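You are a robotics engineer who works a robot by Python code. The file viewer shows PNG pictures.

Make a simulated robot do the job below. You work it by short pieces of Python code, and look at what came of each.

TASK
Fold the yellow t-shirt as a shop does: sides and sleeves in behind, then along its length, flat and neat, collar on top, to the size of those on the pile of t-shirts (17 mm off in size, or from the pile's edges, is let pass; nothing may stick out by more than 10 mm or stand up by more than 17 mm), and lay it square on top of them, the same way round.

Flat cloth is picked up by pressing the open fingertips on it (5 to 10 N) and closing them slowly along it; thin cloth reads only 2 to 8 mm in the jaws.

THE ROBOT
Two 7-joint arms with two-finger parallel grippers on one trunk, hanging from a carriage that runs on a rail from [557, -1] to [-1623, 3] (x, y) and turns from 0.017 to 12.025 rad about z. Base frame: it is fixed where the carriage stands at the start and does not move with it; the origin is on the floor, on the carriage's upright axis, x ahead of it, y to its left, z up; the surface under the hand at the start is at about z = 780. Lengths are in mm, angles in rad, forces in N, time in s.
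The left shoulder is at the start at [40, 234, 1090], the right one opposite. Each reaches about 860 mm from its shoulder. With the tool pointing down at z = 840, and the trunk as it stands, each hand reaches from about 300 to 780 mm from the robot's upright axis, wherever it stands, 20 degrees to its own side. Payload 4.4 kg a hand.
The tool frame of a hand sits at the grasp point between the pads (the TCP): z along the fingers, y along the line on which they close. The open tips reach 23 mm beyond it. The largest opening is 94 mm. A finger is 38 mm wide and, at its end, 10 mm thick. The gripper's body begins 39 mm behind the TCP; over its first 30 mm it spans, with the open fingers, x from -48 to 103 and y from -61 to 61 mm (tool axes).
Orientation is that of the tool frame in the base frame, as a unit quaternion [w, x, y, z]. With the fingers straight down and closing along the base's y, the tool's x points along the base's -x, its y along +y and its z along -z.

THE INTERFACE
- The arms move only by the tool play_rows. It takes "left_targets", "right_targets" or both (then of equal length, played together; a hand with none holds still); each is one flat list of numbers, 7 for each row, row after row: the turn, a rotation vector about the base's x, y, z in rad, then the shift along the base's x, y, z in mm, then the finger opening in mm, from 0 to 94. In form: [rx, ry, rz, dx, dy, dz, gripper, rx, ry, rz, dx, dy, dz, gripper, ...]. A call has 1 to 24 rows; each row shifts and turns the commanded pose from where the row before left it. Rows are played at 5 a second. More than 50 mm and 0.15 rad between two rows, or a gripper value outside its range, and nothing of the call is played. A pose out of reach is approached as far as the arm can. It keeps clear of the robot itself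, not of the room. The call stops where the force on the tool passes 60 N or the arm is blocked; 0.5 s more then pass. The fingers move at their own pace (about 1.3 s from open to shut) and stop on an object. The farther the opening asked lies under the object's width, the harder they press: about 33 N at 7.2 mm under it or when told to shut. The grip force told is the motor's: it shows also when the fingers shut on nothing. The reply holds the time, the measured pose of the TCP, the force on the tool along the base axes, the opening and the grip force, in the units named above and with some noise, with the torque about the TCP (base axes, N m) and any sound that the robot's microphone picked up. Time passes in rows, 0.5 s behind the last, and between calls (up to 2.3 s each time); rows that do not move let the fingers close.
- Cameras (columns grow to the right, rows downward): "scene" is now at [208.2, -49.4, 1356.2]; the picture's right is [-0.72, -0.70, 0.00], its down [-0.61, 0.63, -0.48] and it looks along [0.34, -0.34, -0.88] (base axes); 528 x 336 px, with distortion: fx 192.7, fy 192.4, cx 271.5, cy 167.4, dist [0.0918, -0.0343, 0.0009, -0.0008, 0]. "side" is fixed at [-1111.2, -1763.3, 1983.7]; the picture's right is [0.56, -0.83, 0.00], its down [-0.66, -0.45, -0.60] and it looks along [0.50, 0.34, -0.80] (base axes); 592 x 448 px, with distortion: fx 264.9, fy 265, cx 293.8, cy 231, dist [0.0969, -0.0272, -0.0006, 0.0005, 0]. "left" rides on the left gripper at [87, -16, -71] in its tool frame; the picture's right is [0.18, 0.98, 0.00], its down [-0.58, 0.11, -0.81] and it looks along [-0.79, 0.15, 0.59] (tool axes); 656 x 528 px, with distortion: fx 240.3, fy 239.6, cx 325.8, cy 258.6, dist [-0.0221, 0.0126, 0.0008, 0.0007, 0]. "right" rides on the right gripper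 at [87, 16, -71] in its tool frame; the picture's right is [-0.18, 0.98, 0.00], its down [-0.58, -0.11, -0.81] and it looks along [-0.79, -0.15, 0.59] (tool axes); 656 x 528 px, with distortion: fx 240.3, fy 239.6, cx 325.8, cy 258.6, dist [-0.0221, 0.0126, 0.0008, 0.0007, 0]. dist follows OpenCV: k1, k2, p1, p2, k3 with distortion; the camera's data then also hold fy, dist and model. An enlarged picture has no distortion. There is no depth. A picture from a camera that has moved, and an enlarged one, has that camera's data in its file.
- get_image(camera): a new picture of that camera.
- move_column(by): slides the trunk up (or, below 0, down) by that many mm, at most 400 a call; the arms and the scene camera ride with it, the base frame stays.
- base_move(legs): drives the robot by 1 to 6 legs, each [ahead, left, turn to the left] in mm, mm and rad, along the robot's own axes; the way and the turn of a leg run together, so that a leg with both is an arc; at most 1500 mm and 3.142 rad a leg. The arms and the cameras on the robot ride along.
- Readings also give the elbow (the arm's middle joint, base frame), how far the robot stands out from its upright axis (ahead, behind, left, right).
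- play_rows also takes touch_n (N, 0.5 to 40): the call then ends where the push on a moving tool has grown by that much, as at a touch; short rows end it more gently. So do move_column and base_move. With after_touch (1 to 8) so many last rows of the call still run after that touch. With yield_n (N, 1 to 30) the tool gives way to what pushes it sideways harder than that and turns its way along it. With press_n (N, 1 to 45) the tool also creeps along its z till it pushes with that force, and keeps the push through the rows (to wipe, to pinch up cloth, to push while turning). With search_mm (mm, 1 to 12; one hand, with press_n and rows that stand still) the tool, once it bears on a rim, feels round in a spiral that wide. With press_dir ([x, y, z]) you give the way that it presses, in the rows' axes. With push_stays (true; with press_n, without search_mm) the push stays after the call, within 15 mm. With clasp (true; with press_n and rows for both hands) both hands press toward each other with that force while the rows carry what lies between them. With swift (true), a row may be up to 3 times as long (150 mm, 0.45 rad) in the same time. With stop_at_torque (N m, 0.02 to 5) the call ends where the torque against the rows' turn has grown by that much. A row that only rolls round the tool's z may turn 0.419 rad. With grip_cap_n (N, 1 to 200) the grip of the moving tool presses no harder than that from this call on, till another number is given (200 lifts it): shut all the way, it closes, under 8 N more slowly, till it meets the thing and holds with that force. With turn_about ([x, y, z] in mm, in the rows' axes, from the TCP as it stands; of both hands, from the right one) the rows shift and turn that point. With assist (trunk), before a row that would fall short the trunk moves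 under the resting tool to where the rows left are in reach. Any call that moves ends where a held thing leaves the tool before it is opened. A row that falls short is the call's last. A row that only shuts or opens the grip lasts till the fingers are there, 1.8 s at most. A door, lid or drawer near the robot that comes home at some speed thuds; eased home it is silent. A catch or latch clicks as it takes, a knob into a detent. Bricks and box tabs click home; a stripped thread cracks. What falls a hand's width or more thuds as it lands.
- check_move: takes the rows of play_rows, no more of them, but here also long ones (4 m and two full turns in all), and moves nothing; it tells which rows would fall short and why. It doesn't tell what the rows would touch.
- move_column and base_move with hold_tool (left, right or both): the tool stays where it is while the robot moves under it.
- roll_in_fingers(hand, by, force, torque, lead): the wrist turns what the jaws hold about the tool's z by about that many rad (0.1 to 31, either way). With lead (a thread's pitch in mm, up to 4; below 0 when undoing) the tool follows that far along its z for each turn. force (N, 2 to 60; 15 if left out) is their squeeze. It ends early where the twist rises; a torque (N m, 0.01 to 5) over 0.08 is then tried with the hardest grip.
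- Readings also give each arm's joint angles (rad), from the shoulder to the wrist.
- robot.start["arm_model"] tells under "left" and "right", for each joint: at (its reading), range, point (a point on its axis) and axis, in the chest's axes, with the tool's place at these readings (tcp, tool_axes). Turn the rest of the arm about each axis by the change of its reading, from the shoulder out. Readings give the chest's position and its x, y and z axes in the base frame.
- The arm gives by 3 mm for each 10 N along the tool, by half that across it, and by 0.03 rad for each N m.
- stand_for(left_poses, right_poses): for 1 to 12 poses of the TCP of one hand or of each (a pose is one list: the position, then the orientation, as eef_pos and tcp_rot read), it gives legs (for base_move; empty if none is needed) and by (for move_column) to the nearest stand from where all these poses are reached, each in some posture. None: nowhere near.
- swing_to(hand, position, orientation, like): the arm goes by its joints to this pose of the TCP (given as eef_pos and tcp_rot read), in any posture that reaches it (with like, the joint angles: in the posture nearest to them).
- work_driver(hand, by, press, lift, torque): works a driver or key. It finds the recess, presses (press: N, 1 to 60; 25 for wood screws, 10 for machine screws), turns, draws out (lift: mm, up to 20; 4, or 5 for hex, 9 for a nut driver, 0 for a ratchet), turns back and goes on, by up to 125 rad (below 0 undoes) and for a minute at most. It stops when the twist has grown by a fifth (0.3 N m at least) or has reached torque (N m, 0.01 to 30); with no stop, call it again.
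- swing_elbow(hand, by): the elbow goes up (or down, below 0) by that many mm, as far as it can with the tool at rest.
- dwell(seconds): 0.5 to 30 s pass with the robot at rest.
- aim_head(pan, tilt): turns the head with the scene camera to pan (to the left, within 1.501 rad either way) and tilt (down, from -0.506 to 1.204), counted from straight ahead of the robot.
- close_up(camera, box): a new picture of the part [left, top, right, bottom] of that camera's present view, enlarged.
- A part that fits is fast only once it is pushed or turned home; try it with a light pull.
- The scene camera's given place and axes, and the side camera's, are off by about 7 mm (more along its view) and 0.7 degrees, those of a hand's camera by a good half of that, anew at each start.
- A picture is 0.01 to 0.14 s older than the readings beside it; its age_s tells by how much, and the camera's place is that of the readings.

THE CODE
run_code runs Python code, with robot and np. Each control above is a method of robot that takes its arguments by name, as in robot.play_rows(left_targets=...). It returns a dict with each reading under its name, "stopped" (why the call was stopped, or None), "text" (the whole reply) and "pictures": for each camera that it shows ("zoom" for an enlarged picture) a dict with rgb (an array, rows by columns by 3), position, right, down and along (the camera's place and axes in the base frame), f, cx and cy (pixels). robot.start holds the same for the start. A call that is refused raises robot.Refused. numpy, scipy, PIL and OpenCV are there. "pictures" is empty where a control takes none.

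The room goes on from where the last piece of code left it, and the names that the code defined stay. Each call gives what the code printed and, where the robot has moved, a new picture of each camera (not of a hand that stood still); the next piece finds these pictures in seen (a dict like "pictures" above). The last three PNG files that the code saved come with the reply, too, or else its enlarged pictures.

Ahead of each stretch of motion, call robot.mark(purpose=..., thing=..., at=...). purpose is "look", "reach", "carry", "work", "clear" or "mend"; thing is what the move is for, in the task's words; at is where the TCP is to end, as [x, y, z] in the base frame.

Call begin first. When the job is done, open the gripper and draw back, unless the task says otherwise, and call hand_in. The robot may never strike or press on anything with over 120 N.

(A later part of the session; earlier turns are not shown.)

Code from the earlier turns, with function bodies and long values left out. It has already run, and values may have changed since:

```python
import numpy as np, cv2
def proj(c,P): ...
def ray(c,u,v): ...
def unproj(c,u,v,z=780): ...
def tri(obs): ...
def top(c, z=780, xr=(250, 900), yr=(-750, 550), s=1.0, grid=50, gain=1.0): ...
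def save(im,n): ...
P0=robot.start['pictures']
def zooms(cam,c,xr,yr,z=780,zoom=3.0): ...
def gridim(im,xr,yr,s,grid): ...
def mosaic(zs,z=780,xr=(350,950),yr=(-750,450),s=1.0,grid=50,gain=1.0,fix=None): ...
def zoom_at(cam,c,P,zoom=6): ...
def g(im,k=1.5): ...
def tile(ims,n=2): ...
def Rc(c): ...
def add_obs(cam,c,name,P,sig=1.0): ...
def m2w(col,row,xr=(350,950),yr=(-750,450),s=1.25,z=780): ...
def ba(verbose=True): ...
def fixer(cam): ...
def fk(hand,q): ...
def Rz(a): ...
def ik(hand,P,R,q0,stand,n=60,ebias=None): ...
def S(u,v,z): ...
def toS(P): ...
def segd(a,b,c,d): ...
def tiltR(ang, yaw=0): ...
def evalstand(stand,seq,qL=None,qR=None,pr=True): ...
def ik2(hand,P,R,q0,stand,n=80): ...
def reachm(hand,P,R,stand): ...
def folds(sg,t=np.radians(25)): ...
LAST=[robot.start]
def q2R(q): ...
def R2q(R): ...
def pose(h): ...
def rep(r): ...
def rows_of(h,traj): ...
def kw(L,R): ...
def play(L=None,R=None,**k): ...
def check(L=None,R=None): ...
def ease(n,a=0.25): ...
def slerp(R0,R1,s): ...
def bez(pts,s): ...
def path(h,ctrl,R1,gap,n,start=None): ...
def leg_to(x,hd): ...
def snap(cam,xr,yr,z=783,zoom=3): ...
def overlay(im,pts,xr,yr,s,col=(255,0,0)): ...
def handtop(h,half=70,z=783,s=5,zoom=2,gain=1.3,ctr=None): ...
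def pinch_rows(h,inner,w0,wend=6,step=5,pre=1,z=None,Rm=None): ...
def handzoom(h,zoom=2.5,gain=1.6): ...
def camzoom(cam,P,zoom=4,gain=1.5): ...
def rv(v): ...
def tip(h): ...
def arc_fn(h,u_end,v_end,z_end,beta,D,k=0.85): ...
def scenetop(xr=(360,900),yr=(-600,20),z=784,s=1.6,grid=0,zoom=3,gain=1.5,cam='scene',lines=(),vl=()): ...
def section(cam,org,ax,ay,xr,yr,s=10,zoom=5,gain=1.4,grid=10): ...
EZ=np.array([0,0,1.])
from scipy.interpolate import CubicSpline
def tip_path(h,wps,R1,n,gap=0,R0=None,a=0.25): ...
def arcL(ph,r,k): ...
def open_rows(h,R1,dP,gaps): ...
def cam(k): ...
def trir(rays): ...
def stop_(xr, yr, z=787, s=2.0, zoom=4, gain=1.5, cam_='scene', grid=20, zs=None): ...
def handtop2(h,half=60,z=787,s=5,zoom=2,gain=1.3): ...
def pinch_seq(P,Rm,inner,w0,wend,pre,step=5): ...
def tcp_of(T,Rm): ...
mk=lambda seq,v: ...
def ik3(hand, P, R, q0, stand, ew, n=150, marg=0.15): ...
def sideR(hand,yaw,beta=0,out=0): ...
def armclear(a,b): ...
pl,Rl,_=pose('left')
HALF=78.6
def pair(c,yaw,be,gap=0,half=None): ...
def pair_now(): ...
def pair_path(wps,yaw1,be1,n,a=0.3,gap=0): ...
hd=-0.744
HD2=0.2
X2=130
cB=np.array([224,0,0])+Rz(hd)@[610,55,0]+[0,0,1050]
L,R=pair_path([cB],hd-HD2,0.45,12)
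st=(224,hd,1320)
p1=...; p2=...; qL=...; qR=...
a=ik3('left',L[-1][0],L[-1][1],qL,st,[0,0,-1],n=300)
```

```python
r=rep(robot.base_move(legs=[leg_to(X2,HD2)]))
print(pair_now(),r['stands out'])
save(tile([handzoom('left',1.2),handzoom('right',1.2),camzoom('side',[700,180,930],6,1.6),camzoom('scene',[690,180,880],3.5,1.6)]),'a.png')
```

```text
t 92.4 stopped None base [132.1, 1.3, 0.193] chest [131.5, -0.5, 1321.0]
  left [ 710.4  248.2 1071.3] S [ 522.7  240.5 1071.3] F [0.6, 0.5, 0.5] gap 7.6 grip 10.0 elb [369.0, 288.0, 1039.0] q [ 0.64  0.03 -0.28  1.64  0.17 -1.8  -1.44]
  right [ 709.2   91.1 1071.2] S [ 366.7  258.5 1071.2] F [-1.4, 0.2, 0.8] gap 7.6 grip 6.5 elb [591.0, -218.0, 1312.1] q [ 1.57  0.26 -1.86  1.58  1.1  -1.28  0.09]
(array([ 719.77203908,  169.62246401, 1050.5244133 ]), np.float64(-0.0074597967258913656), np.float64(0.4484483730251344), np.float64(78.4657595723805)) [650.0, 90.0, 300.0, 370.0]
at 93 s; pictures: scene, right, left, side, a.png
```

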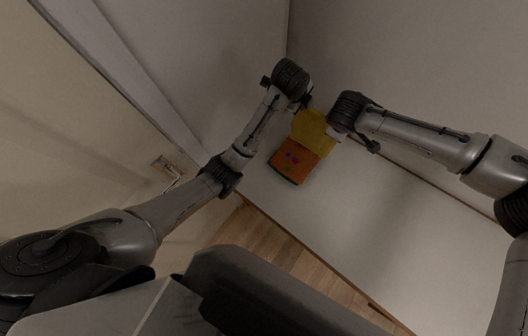

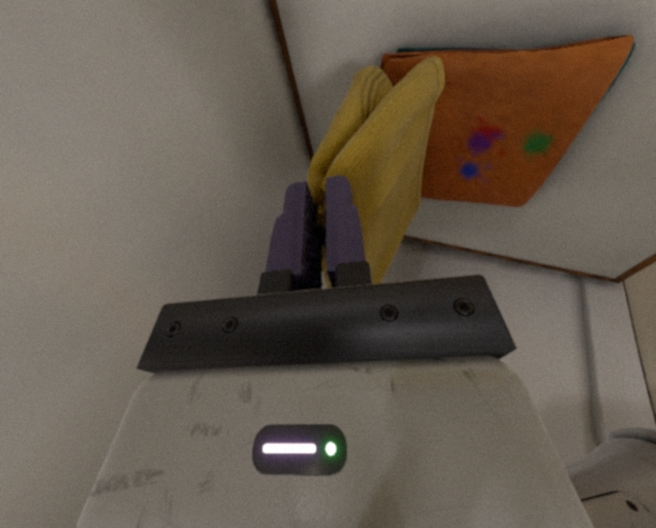

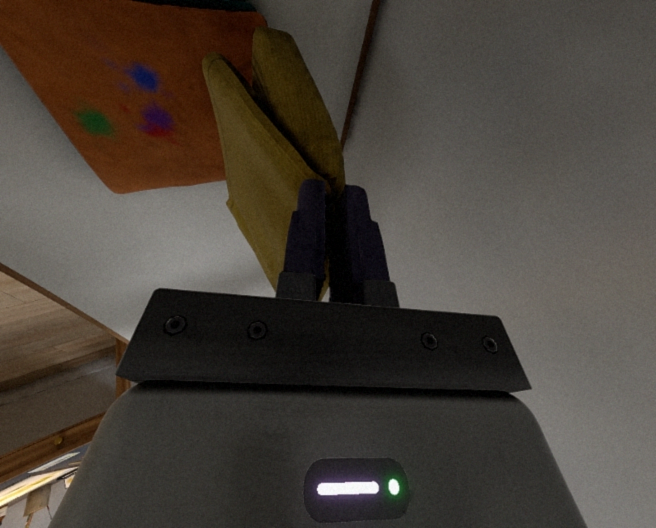

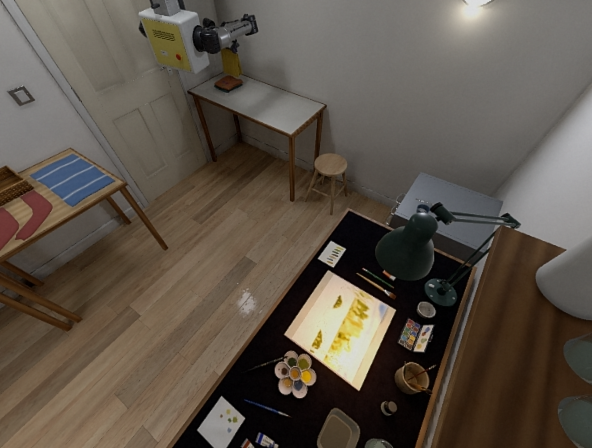

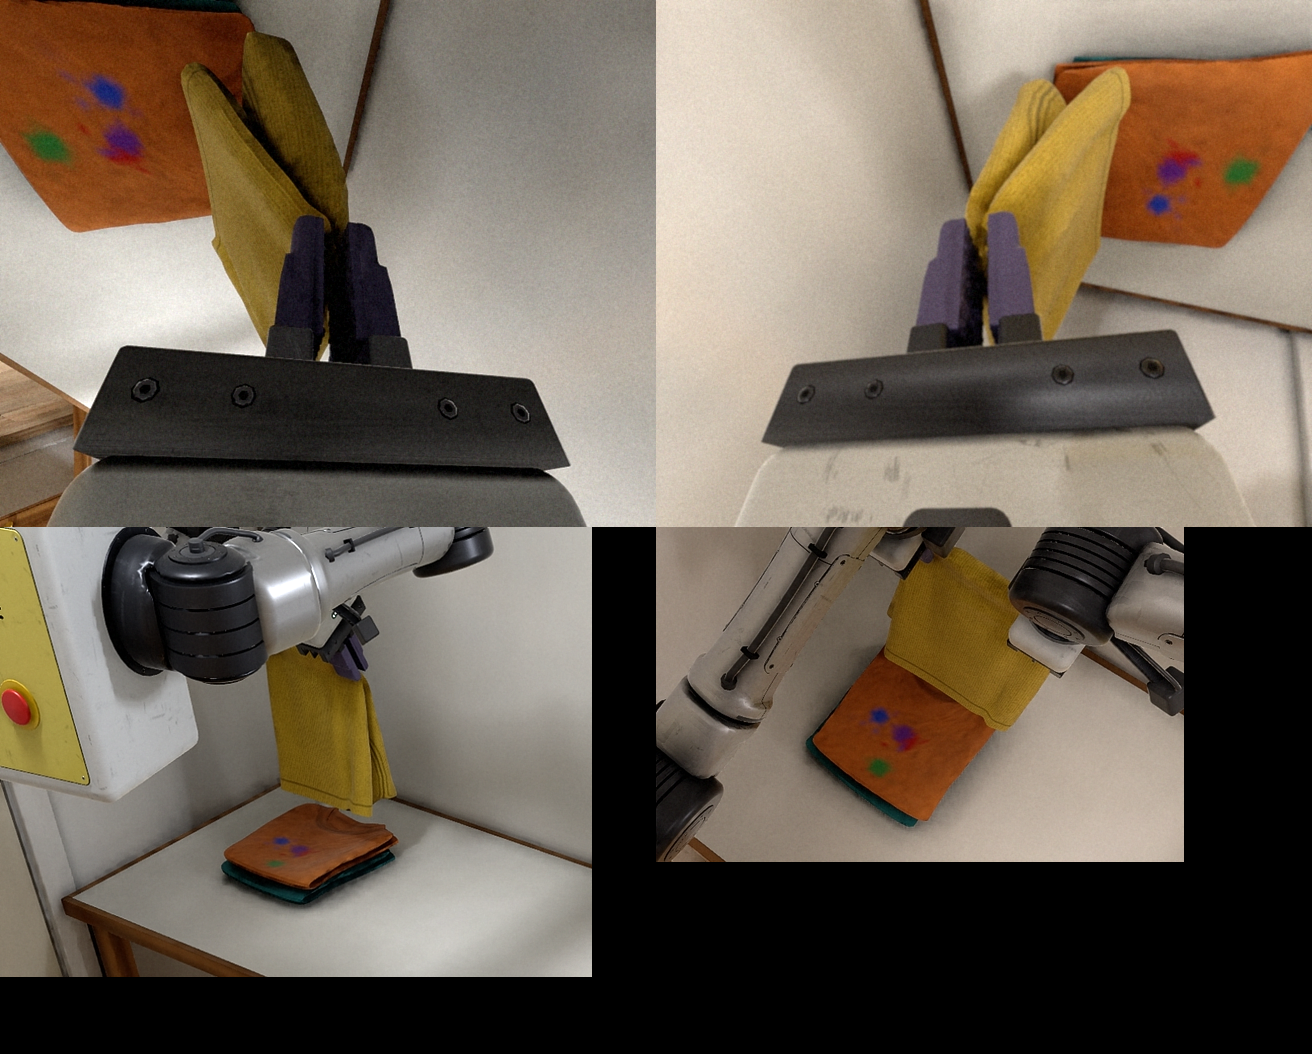

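```python
def wtop(cam_,xr=(520,840),yr=(50,320),z=816,s=2,zoom=2,gain=1.6,grid=20):
    c,zs=snap(cam_,xr,yr,z,zoom); return mosaic(zs,z=z,xr=xr,yr=yr,s=s,grid=grid,gain=gain,fix=fixer(cam_))
save(tile([wtop('scene',zoom=5,gain=2),wtop('left',gain=2),wtop('right')],3),'a.png')
cl,cr,cs_=cam('left'),cam('right'),cam('scene')
def T2(*o): return trir([(c['position'],ray(c,u,v)) for c,u,v in o])
print('green',T2((cl,94,123),(cr,537,144)),'blue',T2((cl,143,77),(cr,469,171)))
print('hem R',T2((cl,227,203),(cr,436,58)),'hem L',T2((cl,210,55),(cr,417,208)))
print('shoulder L on edge plane',[ (cl['position']+ray(cl,u,v)*(256-cl['position'][1])/ray(cl,u,v)[1]).round() for u,v in((260,29),(291,33),(210,55))])
print('shoulder R on edge plane',[ (cr['position']+ray(cr,u,v)*(80-cr['position'][1])/ray(cr,u,v)[1]).round() for u,v in((360,70),(380,68),(436,58))])
```

```text
green (array([585.49170615, 184.90005143, 810.43762263]), [2.7, 2.7]) blue (array([641.9072671 , 225.10671825, 811.58798906]), [3.0, 3.0])
hem R (array([693.990976  ,  88.65352153, 848.84054338]), [7.3, 7.3]) hem L (array([696.43487881, 258.69775853, 859.90901568]), [0.5, 0.5])
shoulder L on edge plane [array([769., 256., 756.]), array([806., 256., 758.]), array([697., 256., 850.])]
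shoulder R on edge plane [array([756.,  80., 892.]), array([739.,  80., 891.]), array([697.,  80., 878.])]
at 94 s; pictures: a.png
```

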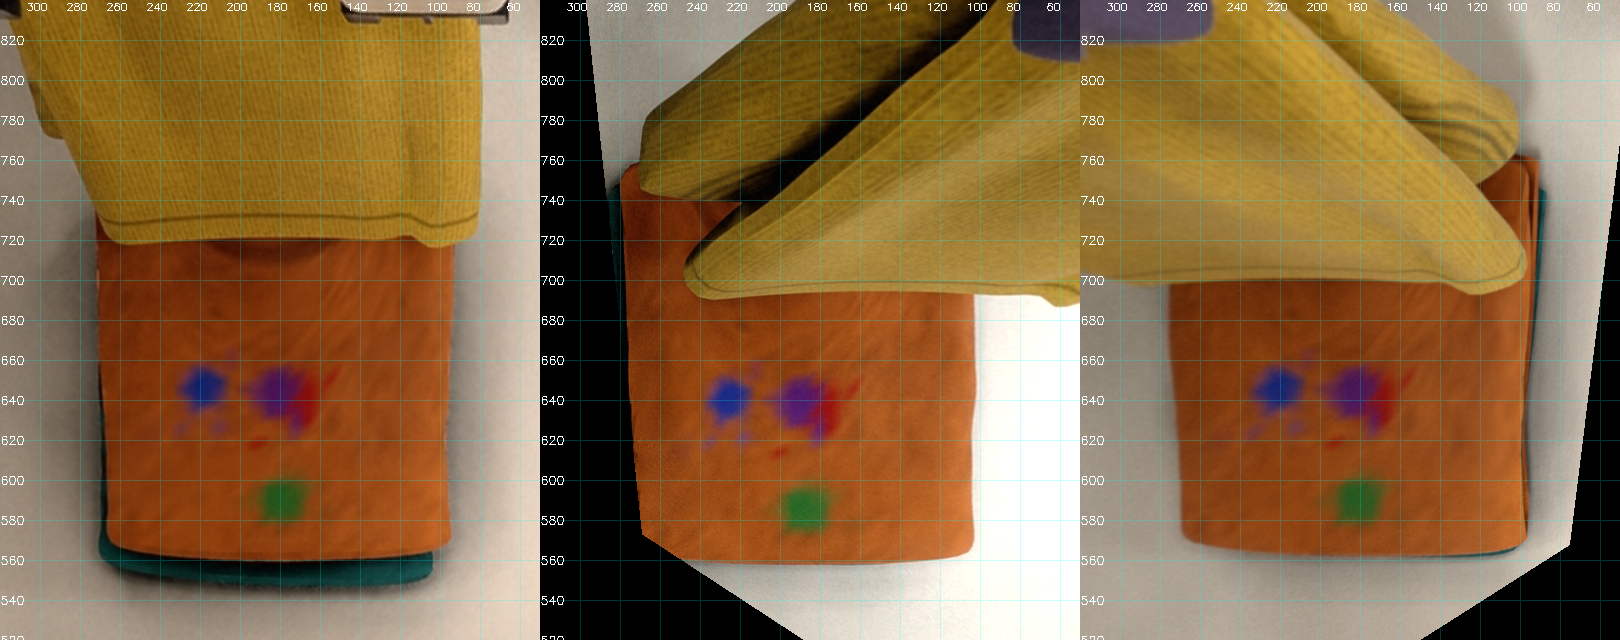

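```python
EX=np.array([1.,0,0]);EY=np.array([0,1.,0])
a=section('scene',np.array([700.,0,0]),EY,EZ,(310,50),(820,1090),s=2.6,zoom=4.5,gain=2,grid=20)
b=section('scene',np.array([750.,0,0]),EY,EZ,(310,50),(820,1090),s=2.6,zoom=4.5,gain=2,grid=20)
save(tile([a,b]),'a.png')
a=robot.close_up(camera='left',box=[170,10,400,195])['pictures']['zoom'];b=robot.close_up(camera='right',box=[260,35,490,220])['pictures']['zoom']
save(tile([g(a['rgb'],2.6),g(b['rgb'],1.5)]),'b.png')
print(cl['position'],cr['position'],cs_['position'])
```

```text
[ 662.71120624  333.98023006 1124.43393108] [ 661.6977062     5.0956467  1130.07491891] [ 320.54022387   57.04085759 1584.97657962]
at 94 s; pictures: a.png, b.png
```

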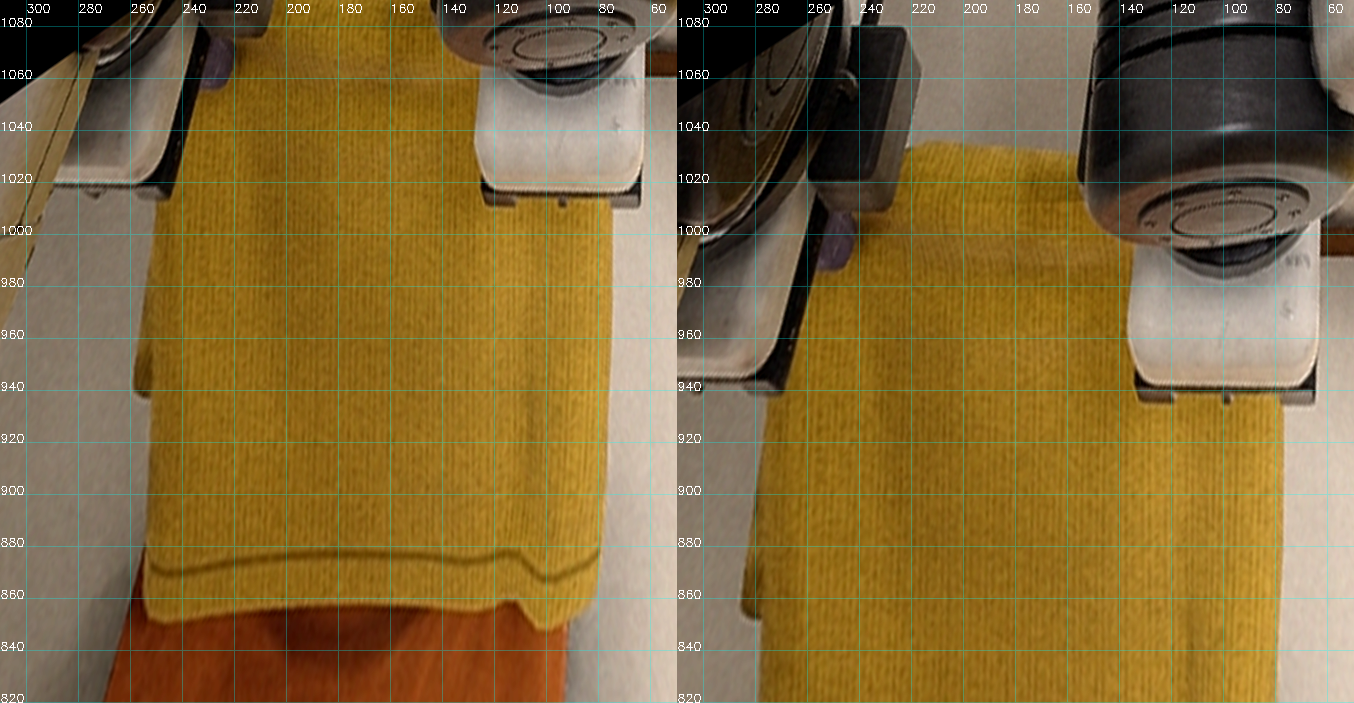

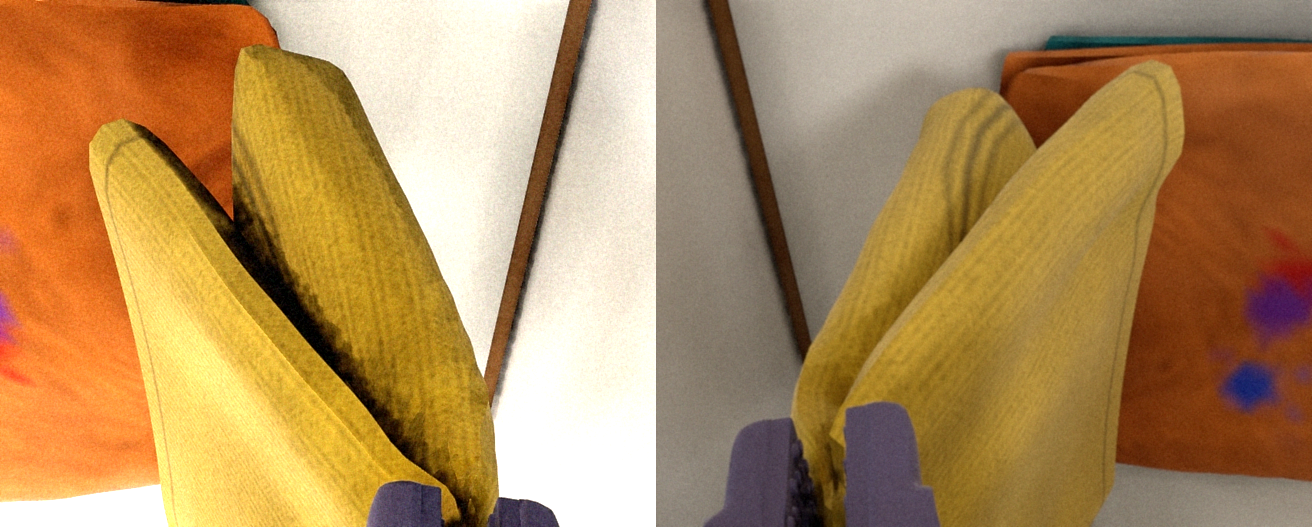

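```python
def pair2(c,yaw,roll,be,gap=0,half=None):
    c=np.asarray(c,float); M=Rz(yaw)@rv([roll,0,0]); return [(c+M@P,M@Rm,gp) for P,Rm,gp in pair([0,0,0],0,be,gap,half)]
def lay_path(W,n,a=0.2):
    W=np.array(W,float); d=np.concatenate([[0],np.cumsum(np.linalg.norm(np.diff(W[:,:3],axis=0),axis=1))]); d/=d[-1]
    from scipy.interpolate import PchipInterpolator
    cs=PchipInterpolator(d,W); ps=[pair2(w[:3],*w[3:]) for w in cs(ease(n,a))]
    return [p[0] for p in ps],[p[1] for p in ps]
c0,y0,b0,_=pair_now(); sk=-0.038; YC=180
LA,RA=lay_path([list(c0)+[y0,0,b0],[785,176,1046,0,sk*.7,.45],[812,YC,1022,0,sk,.45],[814,YC,997,0,sk,.45]],10,0.3)
WB=[[814,YC,997,0,sk,.45],[765,YC,993,0,sk,.45],[718,YC,965,sk*.2,sk*.8,.47],[658,YC,906,sk*.55,sk*.45,.53],[604,YC,850,sk*.9,sk*.1,.6]]
LB,RB=lay_path(WB,14)
check(LA+LB,RA+RB)
qL=np.array(LAST[-1]['left_joint angles']);qR=np.array(LAST[-1]['right_joint angles']);st=(131.5,0.193,1321)
for i,(l,r_) in enumerate(zip(LA+LB,RA+RB)):
    qL,e1,p1=ik('left',l[0],l[1],qL,st);qR,e2,p2=ik('right',r_[0],r_[1],qR,st)
    if i%4==3: print(qL.round(2),p1[3].round(),p2[3].round())
```

```text
left_targets 24 max step 23.4 0.02
right_targets 24 max step 24.2 0.02
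every row is in reach
[ 0.74  0.   -0.27  1.42  0.18 -1.69 -1.46] [ 397.  284. 1065.] [ 591. -200. 1308.]
[ 0.82 -0.02 -0.25  1.13  0.19 -1.49 -1.5 ] [ 418.  279. 1088.] [ 585. -167. 1280.]
[ 0.75 -0.   -0.26  1.23  0.19 -1.5  -1.49] [ 399.  281. 1067.] [ 585. -173. 1274.]
[ 0.5   0.06 -0.27  1.56  0.18 -1.56 -1.47] [ 325.  289. 1007.] [ 585. -189. 1261.]
[ 0.26  0.11 -0.28  1.72  0.15 -1.39 -1.48] [241. 293. 968.] [ 574. -178. 1216.]
[ 0.09  0.15 -0.28  1.77  0.12 -1.22 -1.48] [181. 295. 954.] [ 558. -164. 1177.]
at 94 s; pictures: scene, side
```

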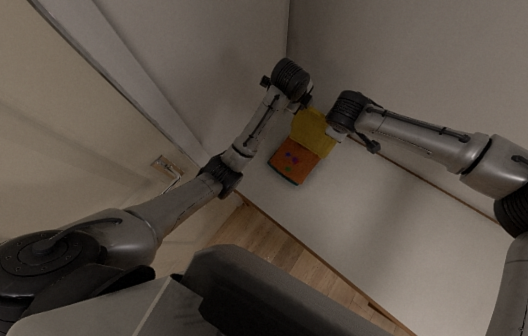

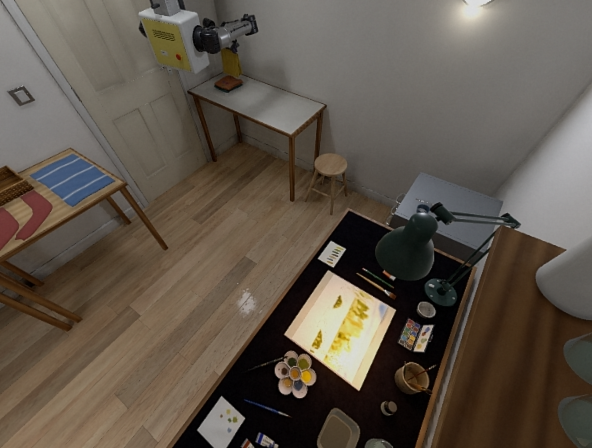

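```python
zc=robot.close_up(camera='scene',box=[130,135,218,191])['pictures']['zoom']
sp=[r_['pictures']['side'] for r_ in LAST if 'side' in r_.get('pictures',{})]
print(len(sp))
save(tile([g(zc['rgb'],2.2)]+[cv2.resize(g(s_['rgb'][40:96,130:218],1.4),None,fx=6,fy=6,interpolation=cv2.INTER_CUBIC) for s_ in (sp[3],sp[12],sp[14])]),'a.png')
```

```text
1
Traceback (most recent call last):
  File "code49", line 5, in <module>
    save(tile([g(zc['rgb'],2.2)]+[cv2.resize(g(s_['rgb'][40:96,130:218],1.4),None,fx=6,fy=6,interpolation=cv2.INTER_CUBIC) for s_ in (sp[3],sp[12],sp[14])]),'a.png')
                                                                                                                                      ~~^^^
IndexError: list index out of range
at 94 s; pictures: 465_zoom.png
```

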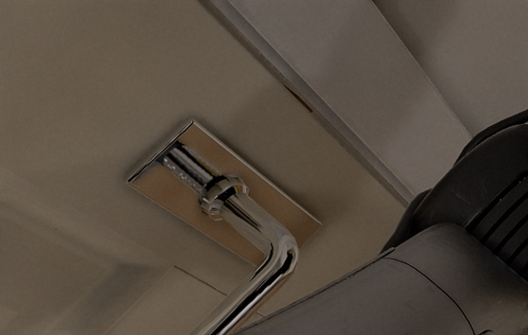

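```python
zf=fixer('scene')(zc)
def onplane(c,u,v,ax,val): r_=ray(c,u,v); return c['position']+r_*(val-c['position'][ax])/r_[ax]
for yy in(430,445):
    rose=onplane(zf,215,200,1,yy); print('rose',rose.round(),'bend',onplane(zf,283,255,2,rose[2]).round(),'lever',onplane(zf,215,330,2,rose[2]).round())
print(trir([(zf['position'],ray(zf,215,200)),(P0['side']['position'],ray(P0['side'],168,64))]))
```

```text
rose [ 295.  430. 1041.] bend [ 295.  381. 1041.] lever [ 249.  379. 1041.]
rose [ 294.  445. 1020.] bend [ 294.  394. 1020.] lever [ 246.  392. 1020.]
(array([ 302.26916786,  437.58937913, 1011.6497874 ]), [13.8, 13.8])
at 94 s; pictures: none, as the robot has not moved
```

```python
r=rep(robot.swing_elbow(hand='left',by=-15))
c0,y0,b0,_=pair_now()
LA,RA=lay_path([list(c0)+[y0,0,b0],[785,176,1046,0,sk*.7,.45],[812,YC,1022,0,sk,.45],[814,YC,997,0,sk,.45]],10,0.3)
r=play(LA,RA)
save(tile([handzoom('left',1.0,2.2),handzoom('right',1.0),camzoom('side',[740,180,880],6,1.7),camzoom('scene',[740,180,860],4,1.9)]),'a.png')
```

```text
t 94.1 stopped None base [132.0, 1.3, 0.193] chest [131.3, -0.7, 1320.6]
  left [ 710.2  248.  1071.3] S [ 522.5  240.4 1071.3] F [0.9, 0.8, -2.1] gap 7.6 grip 10.0 elb [369.0, 278.0, 1037.0] q [ 0.63  0.   -0.24  1.64  0.14 -1.8  -1.48]
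  right [ 709.    91.1 1071.1] S [ 366.6  258.3 1071.1] F [-0.6, 0.8, 0.7] gap 7.6 grip 6.4 elb [591.0, -218.0, 1311.0] q [ 1.57  0.26 -1.86  1.58  1.1  -1.28  0.09]
t 96.6 stopped None base [132.0, 1.3, 0.193] chest [131.4, -0.3, 1321.9]
  left [ 804.   260.  1014.6] S [ 545.8  332.  1014.6] F [1.8, 1.2, 0.3] gap 7.6 grip 9.3 elb [416.0, 272.0, 1085.0] q [ 0.8  -0.04 -0.22  1.11  0.16 -1.45 -1.52]
  right [ 804.5  102.9 1021. ] S [ 390.   351.6 1021. ] F [-1.0, 1.2, 1.9] gap 7.6 grip 7.2 elb [582.0, -162.0, 1270.0] q [ 1.46  0.11 -1.87  1.07  1.15 -1.13 -0.24]
at 97 s; pictures: scene, right, left, side, a.png
```

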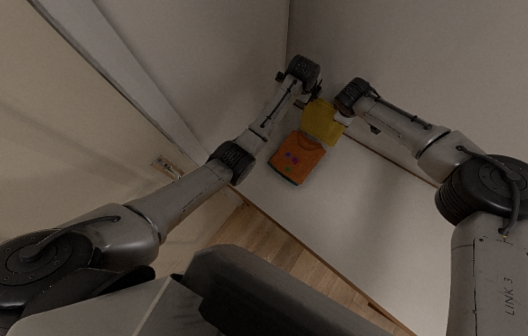

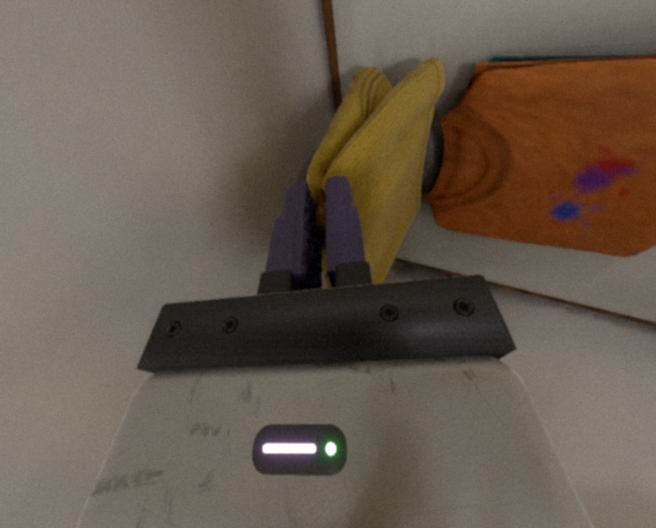

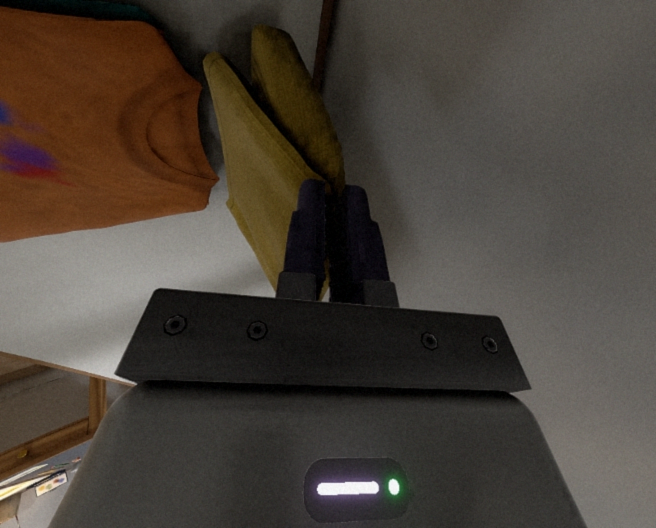

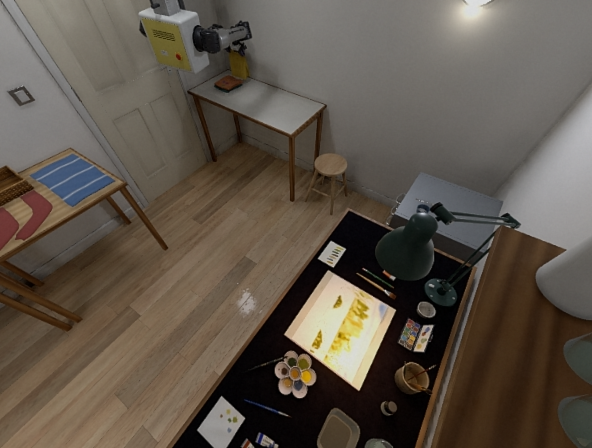

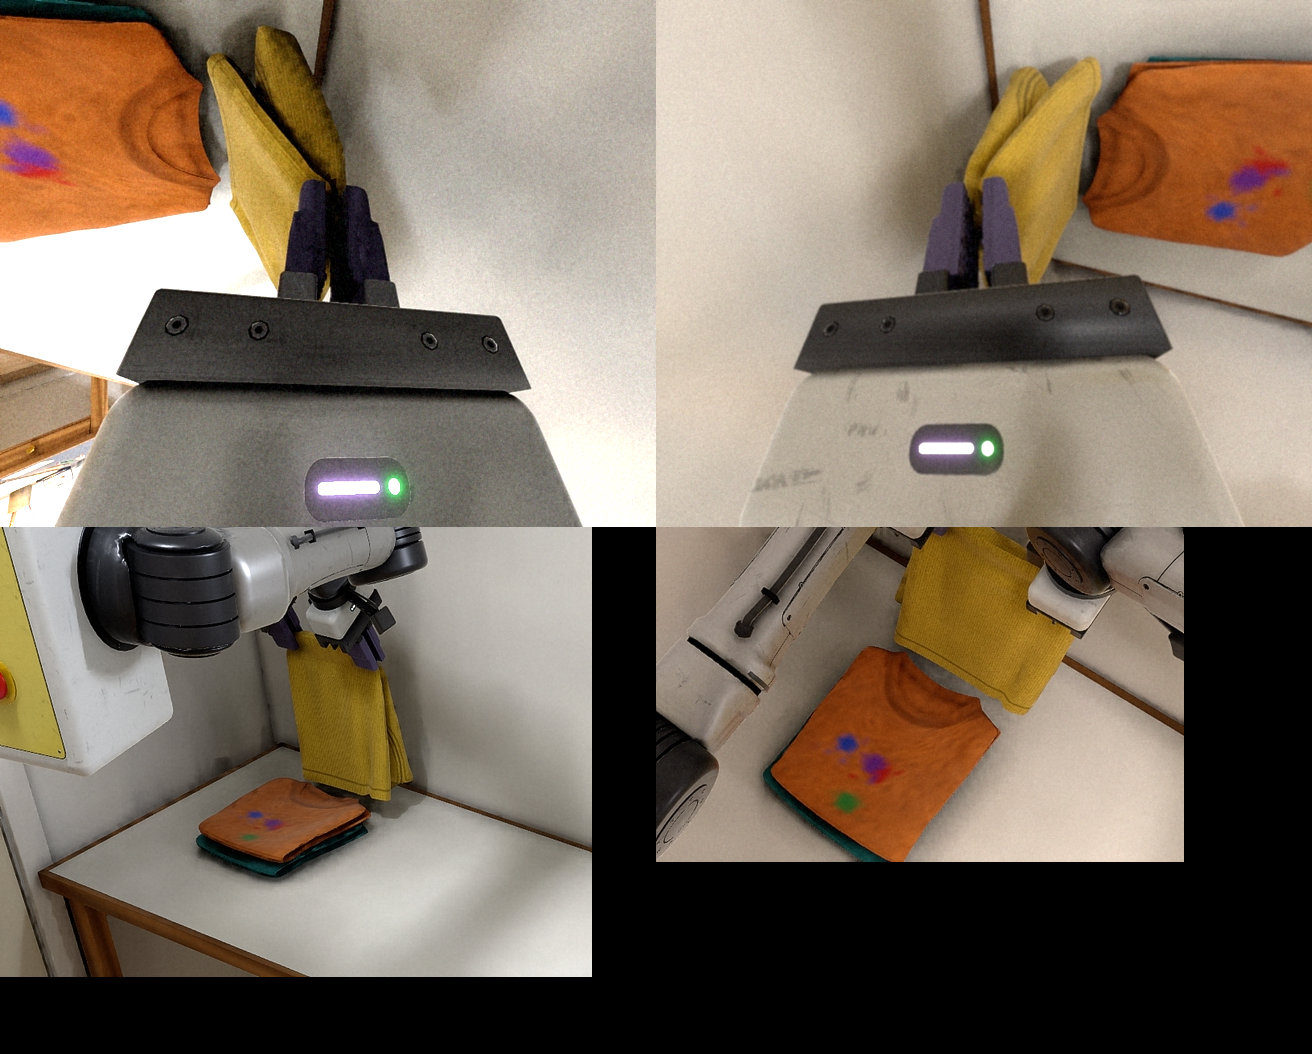

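```python
LB,RB=lay_path(WB,16)
r=play(LB,RB)
print(pair_now())
def views():
    save(tile([handzoom('left',1.0,2.2),handzoom('right',1.0),camzoom('side',[690,180,830],6,1.7),camzoom('scene',[690,180,830],4.5,1.9)]),'a.png')
    save(tile([wtop('scene',zoom=5,gain=2,z=828),wtop('left',gain=2,z=828),wtop('right',z=828)],3),'b.png')
views()
```

```text
t 101.1 stopped None base [132.0, 1.3, 0.193] chest [131.5, -0.3, 1321.1]
  left [594.3 258.8 869.1] S [519.1 124.  869.1] F [0.8, 0.7, -1.3] gap 7.6 grip 9.5 elb [180.0, 282.0, 952.0] q [ 0.08  0.11 -0.24  1.77  0.11 -1.22 -1.52]
  right [588.2 101.7 868.9] S [362.4 137.1 868.9] F [0.5, 0.8, 3.1] gap 7.6 grip 6.9 elb [556.0, -167.0, 1174.0] q [ 1.21  0.1  -2.09  1.58  0.57 -1.33  0.56]
(array([604.17706313, 179.79320144, 849.9821865 ]), np.float64(-0.03950419990790599), np.float64(0.5972811093036345), np.float64(78.63709550023194))
at 101 s; pictures: scene, right, left, side, a.png, b.png
```

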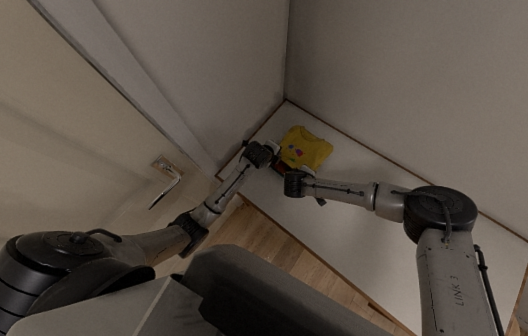

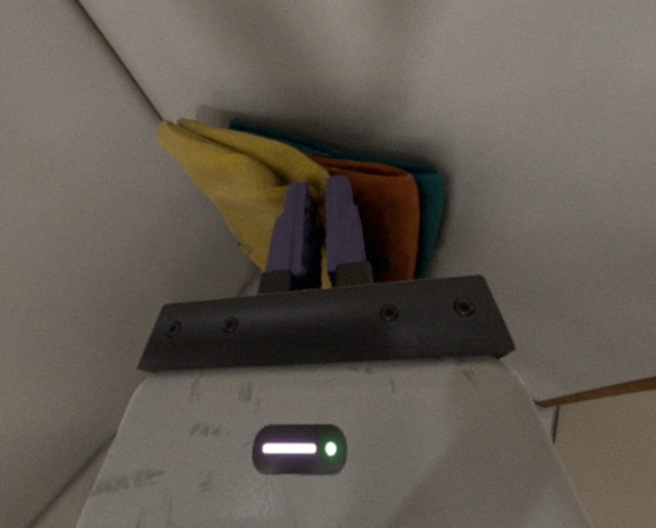

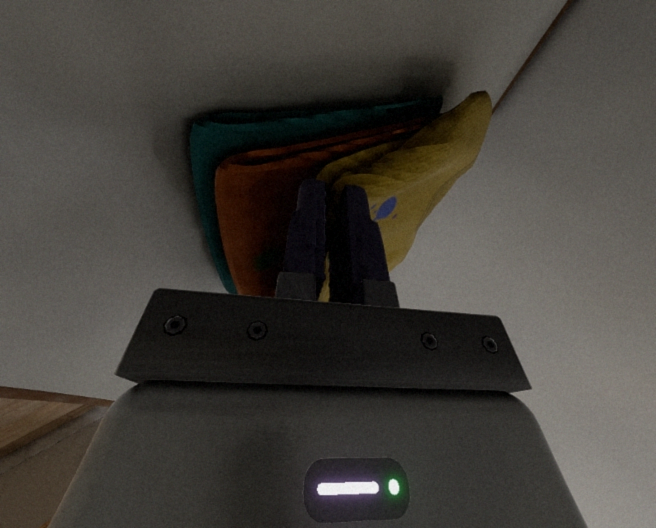

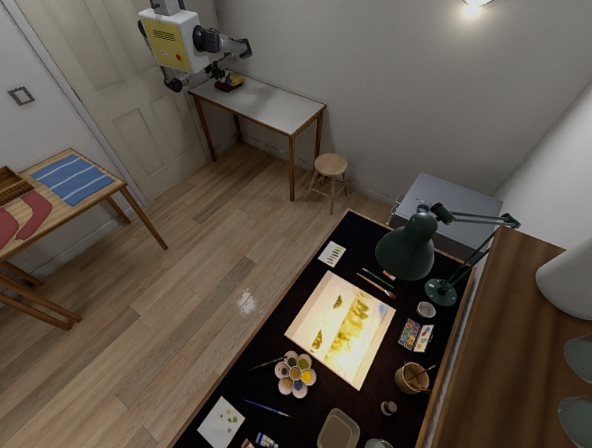

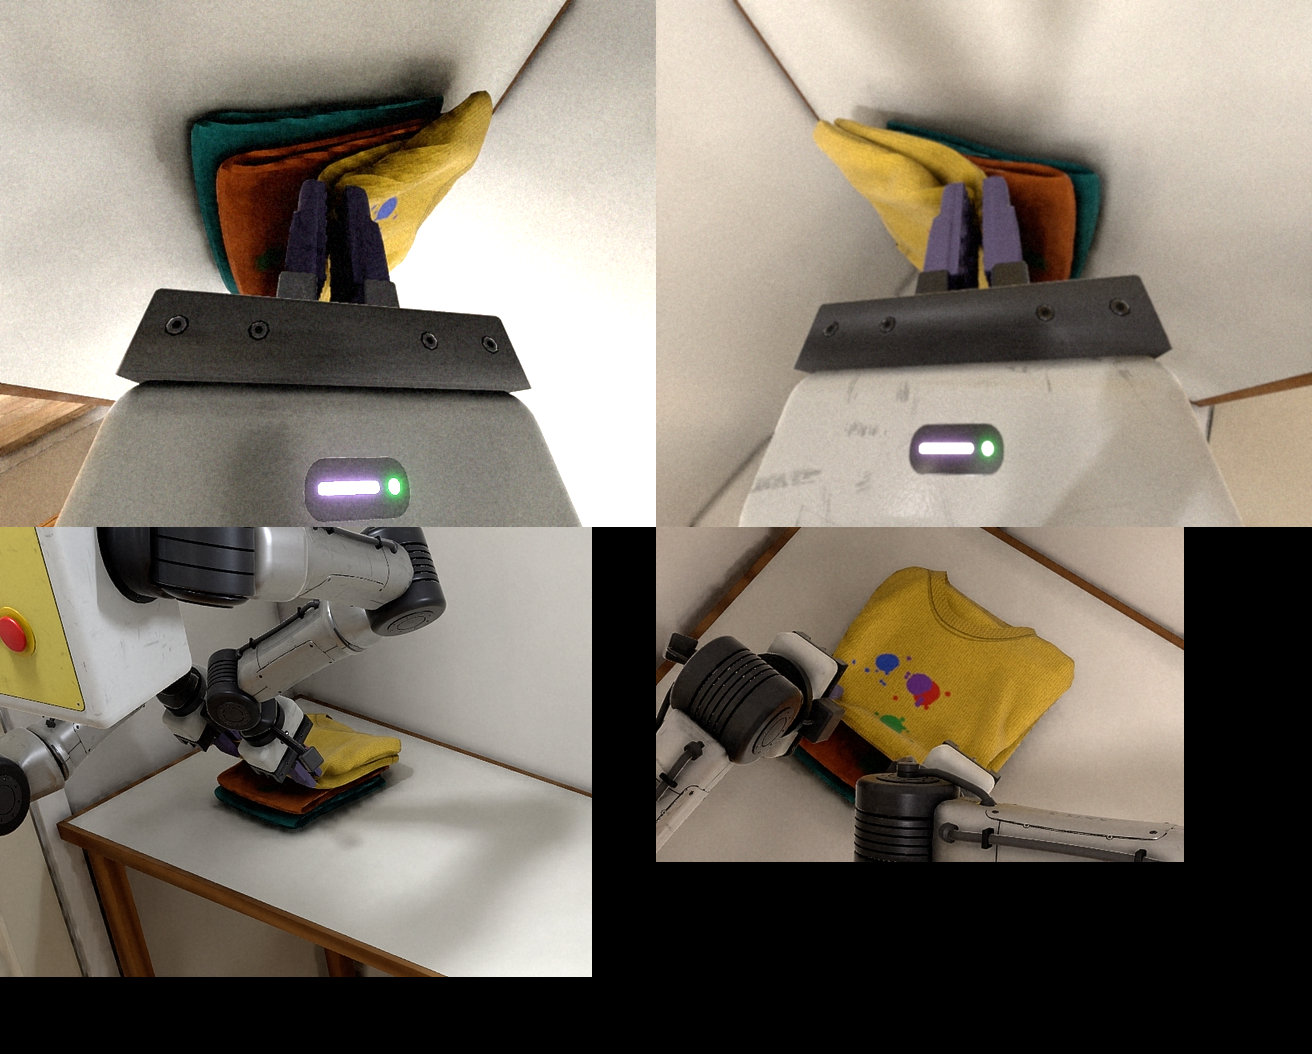

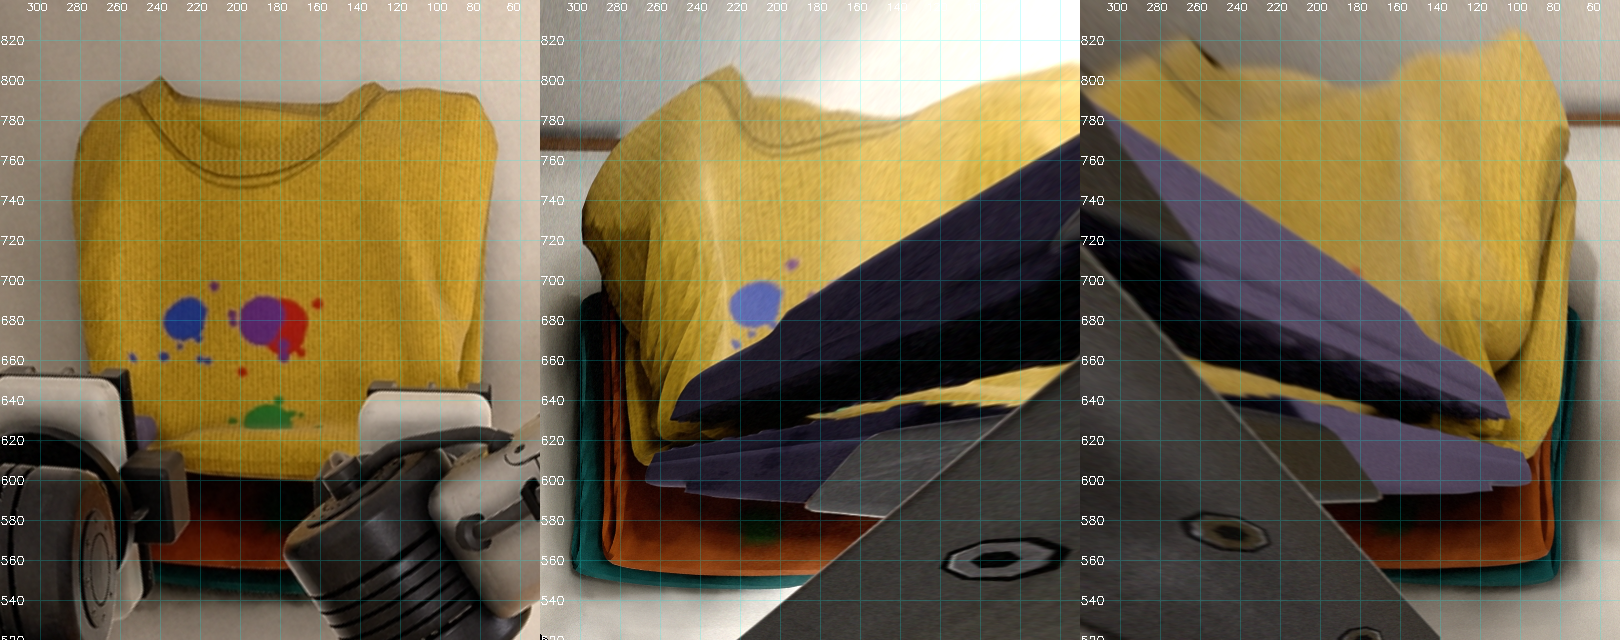

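```python
def ikd(hand,P,R,q0,st):
    return ik3(hand,P,R,q0,st,[0,0,-1],n=120,marg=0.2) if hand=='left' else ik2(hand,P,R,q0,st,80)
qL=np.array(LAST[-1]['left_joint angles']);qR=np.array(LAST[-1]['right_joint angles'])
YS=-70
ops=dict(a=(310,965,.55),b=(600,800,.6),c=(425,805,0),d=(620,985,0),e=(815,795,-.1),e2=(815,790,0.1))
for st in[(-60,-0.1,1320),(0,-0.1,1320),(40,-0.1,1320),(100,-0.1,1320),(220,-0.1,1320),(170,-0.1,1230)]:
    print(st)
    for n,(x,z,be) in ops.items():
        l,r_=pair([x,YS,z],0,be)
        if max(reachm('left',l[0],l[1],st),reachm('right',r_[0],r_[1],st))>695: print('  ',n,'far');continue
        a=ikd('left',l[0],l[1],qL,st);b=ikd('right',r_[0],r_[1],qR,st)
        print('  ',n,round(a[1]),round(b[1]),round(a[3],2),round(b[3],2),a[0].round(2),a[2][3].round(),b[2][3].round())
```

```text
(-60, -0.1, 1320)
   a 0 0 0.2 0.18 [-0.02 -0.01 -0.7   2.24 -0.41 -1.81 -0.97] [ 18. 202. 945.] [ 273. -433. 1272.]
   b 0 0 0.23 0.35 [ 0.51 -0.17 -0.27  0.94 -0.3  -0.94 -1.05] [ 202.  138. 1014.] [ 297. -290. 1171.]
   c 0 0 0.27 0.41 [ 0.3  -0.13 -0.35  1.39 -0.01 -1.71 -1.1 ] [134. 157. 975.] [ 292. -359. 1202.]
   d 0 0 0.2 0.45 [ 0.97 -0.2  -0.14  0.78  0.   -1.76 -1.23] [ 314.  118. 1139.] [ 326. -263. 1258.]
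   e far
   e2 far
(0, -0.1, 1320)
   a 0 0 0.17 0.04 [-0.15  0.01 -0.8   2.35 -0.53 -1.82 -0.94] [ 28. 212. 946.] [ 333. -426. 1247.]
   b 0 0 0.27 0.36 [ 0.33 -0.13 -0.34  1.23 -0.3  -1.05 -1.03] [204. 155. 980.] [ 352. -333. 1181.]
   c 0 0 0.24 0.37 [ 0.16 -0.09 -0.43  1.59 -0.01 -1.77 -1.04] [145. 174. 957.] [ 344. -381. 1205.]
   d 0 0 0.05 0.65 [ 0.76 -0.2  -0.18  1.18 -0.02 -1.96 -1.21] [ 328.  121. 1076.] [ 377. -336. 1282.]
   e far
   e2 far
(40, -0.1, 1320)
   a 0 22 0.11 0.02 [-0.22  0.03 -0.89  2.4  -0.62 -1.82 -0.89] [ 39. 224. 950.] [ 363. -426. 1213.]
   b 0 0 0.29 0.35 [ 0.23 -0.11 -0.39  1.38 -0.32 -1.11 -1.  ] [210. 166. 965.] [ 387. -353. 1183.]
   c 0 0 0.22 0.35 [ 0.07 -0.06 -0.48  1.7  -0.02 -1.79 -0.99] [154. 188. 950.] [ 377. -393. 1202.]
   d 10 0 0.02 0.61 [ 0.65 -0.21 -0.21  1.38 -0.05 -1.99 -1.2 ] [ 338.  120. 1048.] [ 409. -365. 1293.]
   e far
   e2 far
(100, -0.1, 1320)
   a 0 54 0.06 0.02 [-0.32  0.09 -1.05  2.45 -0.75 -1.83 -0.8 ] [ 61. 247. 959.] [ 404. -416. 1158.]
   b 0 0 0.34 0.31 [ 0.09 -0.06 -0.47  1.56 -0.35 -1.17 -0.94] [221. 186. 951.] [ 438. -374. 1182.]
   c 0 0 0.2 0.33 [-0.04  0.   -0.58  1.84 -0.02 -1.81 -0.9 ] [172. 211. 945.] [ 425. -408. 1189.]
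   d 28 0 0.02 0.58 [ 0.49 -0.26 -0.22  1.63 -0.14 -1.99 -1.23] [ 350.  109. 1017.] [ 456. -398. 1304.]
   e far
   e2 far
(220, -0.1, 1320)
   a 0 77 0.08 0.02 [-0.48  0.2  -1.39  2.44 -1.03 -1.83 -0.57] [123. 291. 986.] [ 118. -459. 1041.]
   b 0 0 0.47 0.3 [-0.12  0.07 -0.68  1.83 -0.45 -1.26 -0.75] [263. 238. 945.] [ 527. -406. 1152.]
   c 0 0 0.22 0.3 [-0.2   0.16 -0.84  2.04 -0.04 -1.79 -0.63] [235. 271. 950.] [ 508. -426. 1142.]
   d 57 0 0.02 0.47 [ 0.15 -0.38 -0.22  2.02 -0.55 -1.99 -1.52] [351.  76. 984.] [ 553. -439. 1305.]
   e 0 0 0.21 0.41 [ 0.73 -0.19 -0.19  0.65  0.02 -1.49 -1.2 ] [ 541.  125. 1067.] [ 571. -244. 1150.]
   e2 0 0 0.23 0.51 [ 0.57 -0.18 -0.24  0.91 -0.05 -1.41 -1.17] [ 500.  134. 1028.] [ 576. -292. 1168.]
(170, -0.1, 1230)
   a 38 156 0.02 0.02 [-0.6  -0.09 -1.29  2.49 -1.2  -1.84 -1.07] [ 27. 187. 919.] [ 555. -167. 1224.]
   b 0 0 0.4 0.3 [-0.01 -0.01 -0.59  1.97 -0.38 -1.49 -0.94] [255. 207. 855.] [ 507. -414. 1144.]
   c 1 0 0.02 0.23 [-0.32 -0.28 -0.49  2.19 -0.43 -1.99 -1.24] [137. 121. 883.] [ 488. -438. 1129.]
   d 157 0 0.02 0.56 [ 0.47 -0.38 -0.02  1.99 -0.95 -1.99 -1.9 ] [402.  71. 934.] [ 502. -439. 1262.]
   e far
   e2 0 0 0.21 0.53 [ 0.73 -0.19 -0.2   0.91 -0.04 -1.56 -1.2 ] [492. 127. 977.] [ 543. -291. 1123.]
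at 101 s; pictures: none, as the robot has not moved
```

```python
YS=-130
c0,y0,b0,_=pair_now()
L,R=lay_path([list(c0)+[y0,0,b0],[650,180,905,y0*.5,sk*.4,.54],[690,176,975,0,sk*.8,.48],[700,165,1048,0.05,sk,.45]],12,0.25)
check(L,R)
robot.mark(purpose='mend',thing='yellow t-shirt, back to the table to narrow its shoulders',at=[600,YS+78,826])
r=play(L,R)
r=rep(robot.base_move(legs=[leg_to(-40,-0.25)]))
r=rep(robot.swing_elbow(hand='left',by=200))
print(pair_now())
```

```text
left_targets 12 max step 24.6 0.021
right_targets 12 max step 25.7 0.021
every row is in reach
t 104.1 stopped None base [132.0, 1.3, 0.193] chest [131.3, -0.3, 1320.0]
  left [ 685.1  244.3 1065.5] S [ 515.8  215.9 1065.5] F [0.3, -0.3, -1.7] gap 7.6 grip 9.5 elb [350.0, 267.0, 1020.0] q [ 0.56 -0.02 -0.22  1.74  0.11 -1.84 -1.44]
  right [ 693.4   87.6 1071.7] S [ 361.3  243.2 1071.7] F [0.1, -0.2, 0.1] gap 7.6 grip 6.6 elb [591.0, -220.0, 1318.0] q [ 1.59  0.26 -1.89  1.65  1.09 -1.3   0.09]
t 106.1 stopped None base [-43.8, -0.8, -0.264] chest [-40.6, -0.4, 1320.0]
  left [ 564.8  -20.4 1065.1] S [ 238.4  128.7 1065.1] F [0.8, -0.9, -0.6] gap 7.6 grip 9.5 elb [273.0, 146.0, 1020.0] q [ 0.56 -0.02 -0.22  1.74  0.11 -1.84 -1.44]
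  right [ 503.4 -165.4 1072. ] S [  87.    85.4 1072. ] F [-1.3, -1.5, 1.9] gap 7.6 grip 6.4 elb [278.0, -398.0, 1318.0] q [ 1.59  0.26 -1.89  1.65  1.09 -1.3   0.09]
t 108.3 stopped None base [-44.2, -0.8, -0.264] chest [-40.7, -0.1, 1320.7]
  left [ 564.8  -20.5 1065.4] S [ 238.3  128.7 1065.4] F [1.4, -1.6, 0.4] gap 7.6 grip 9.7 elb [403.0, 324.0, 1217.0] q [ 1.23  0.62 -1.41  1.74  0.93 -1.29 -0.56]
  right [ 503.4 -165.3 1072.4] S [  87.1   85.4 1072.4] F [-1.6, -1.2, 1.9] gap 7.6 grip 6.2 elb [277.0, -398.0, 1318.0] q [ 1.59  0.26 -1.89  1.65  1.09 -1.3   0.09]
(array([ 543.0678267 ,  -97.58427615, 1048.24491949]), np.float64(-0.4004030205294833), np.float64(0.4541857498401776), np.float64(78.72642344472993))
at 108 s; pictures: scene, right, left, side
```

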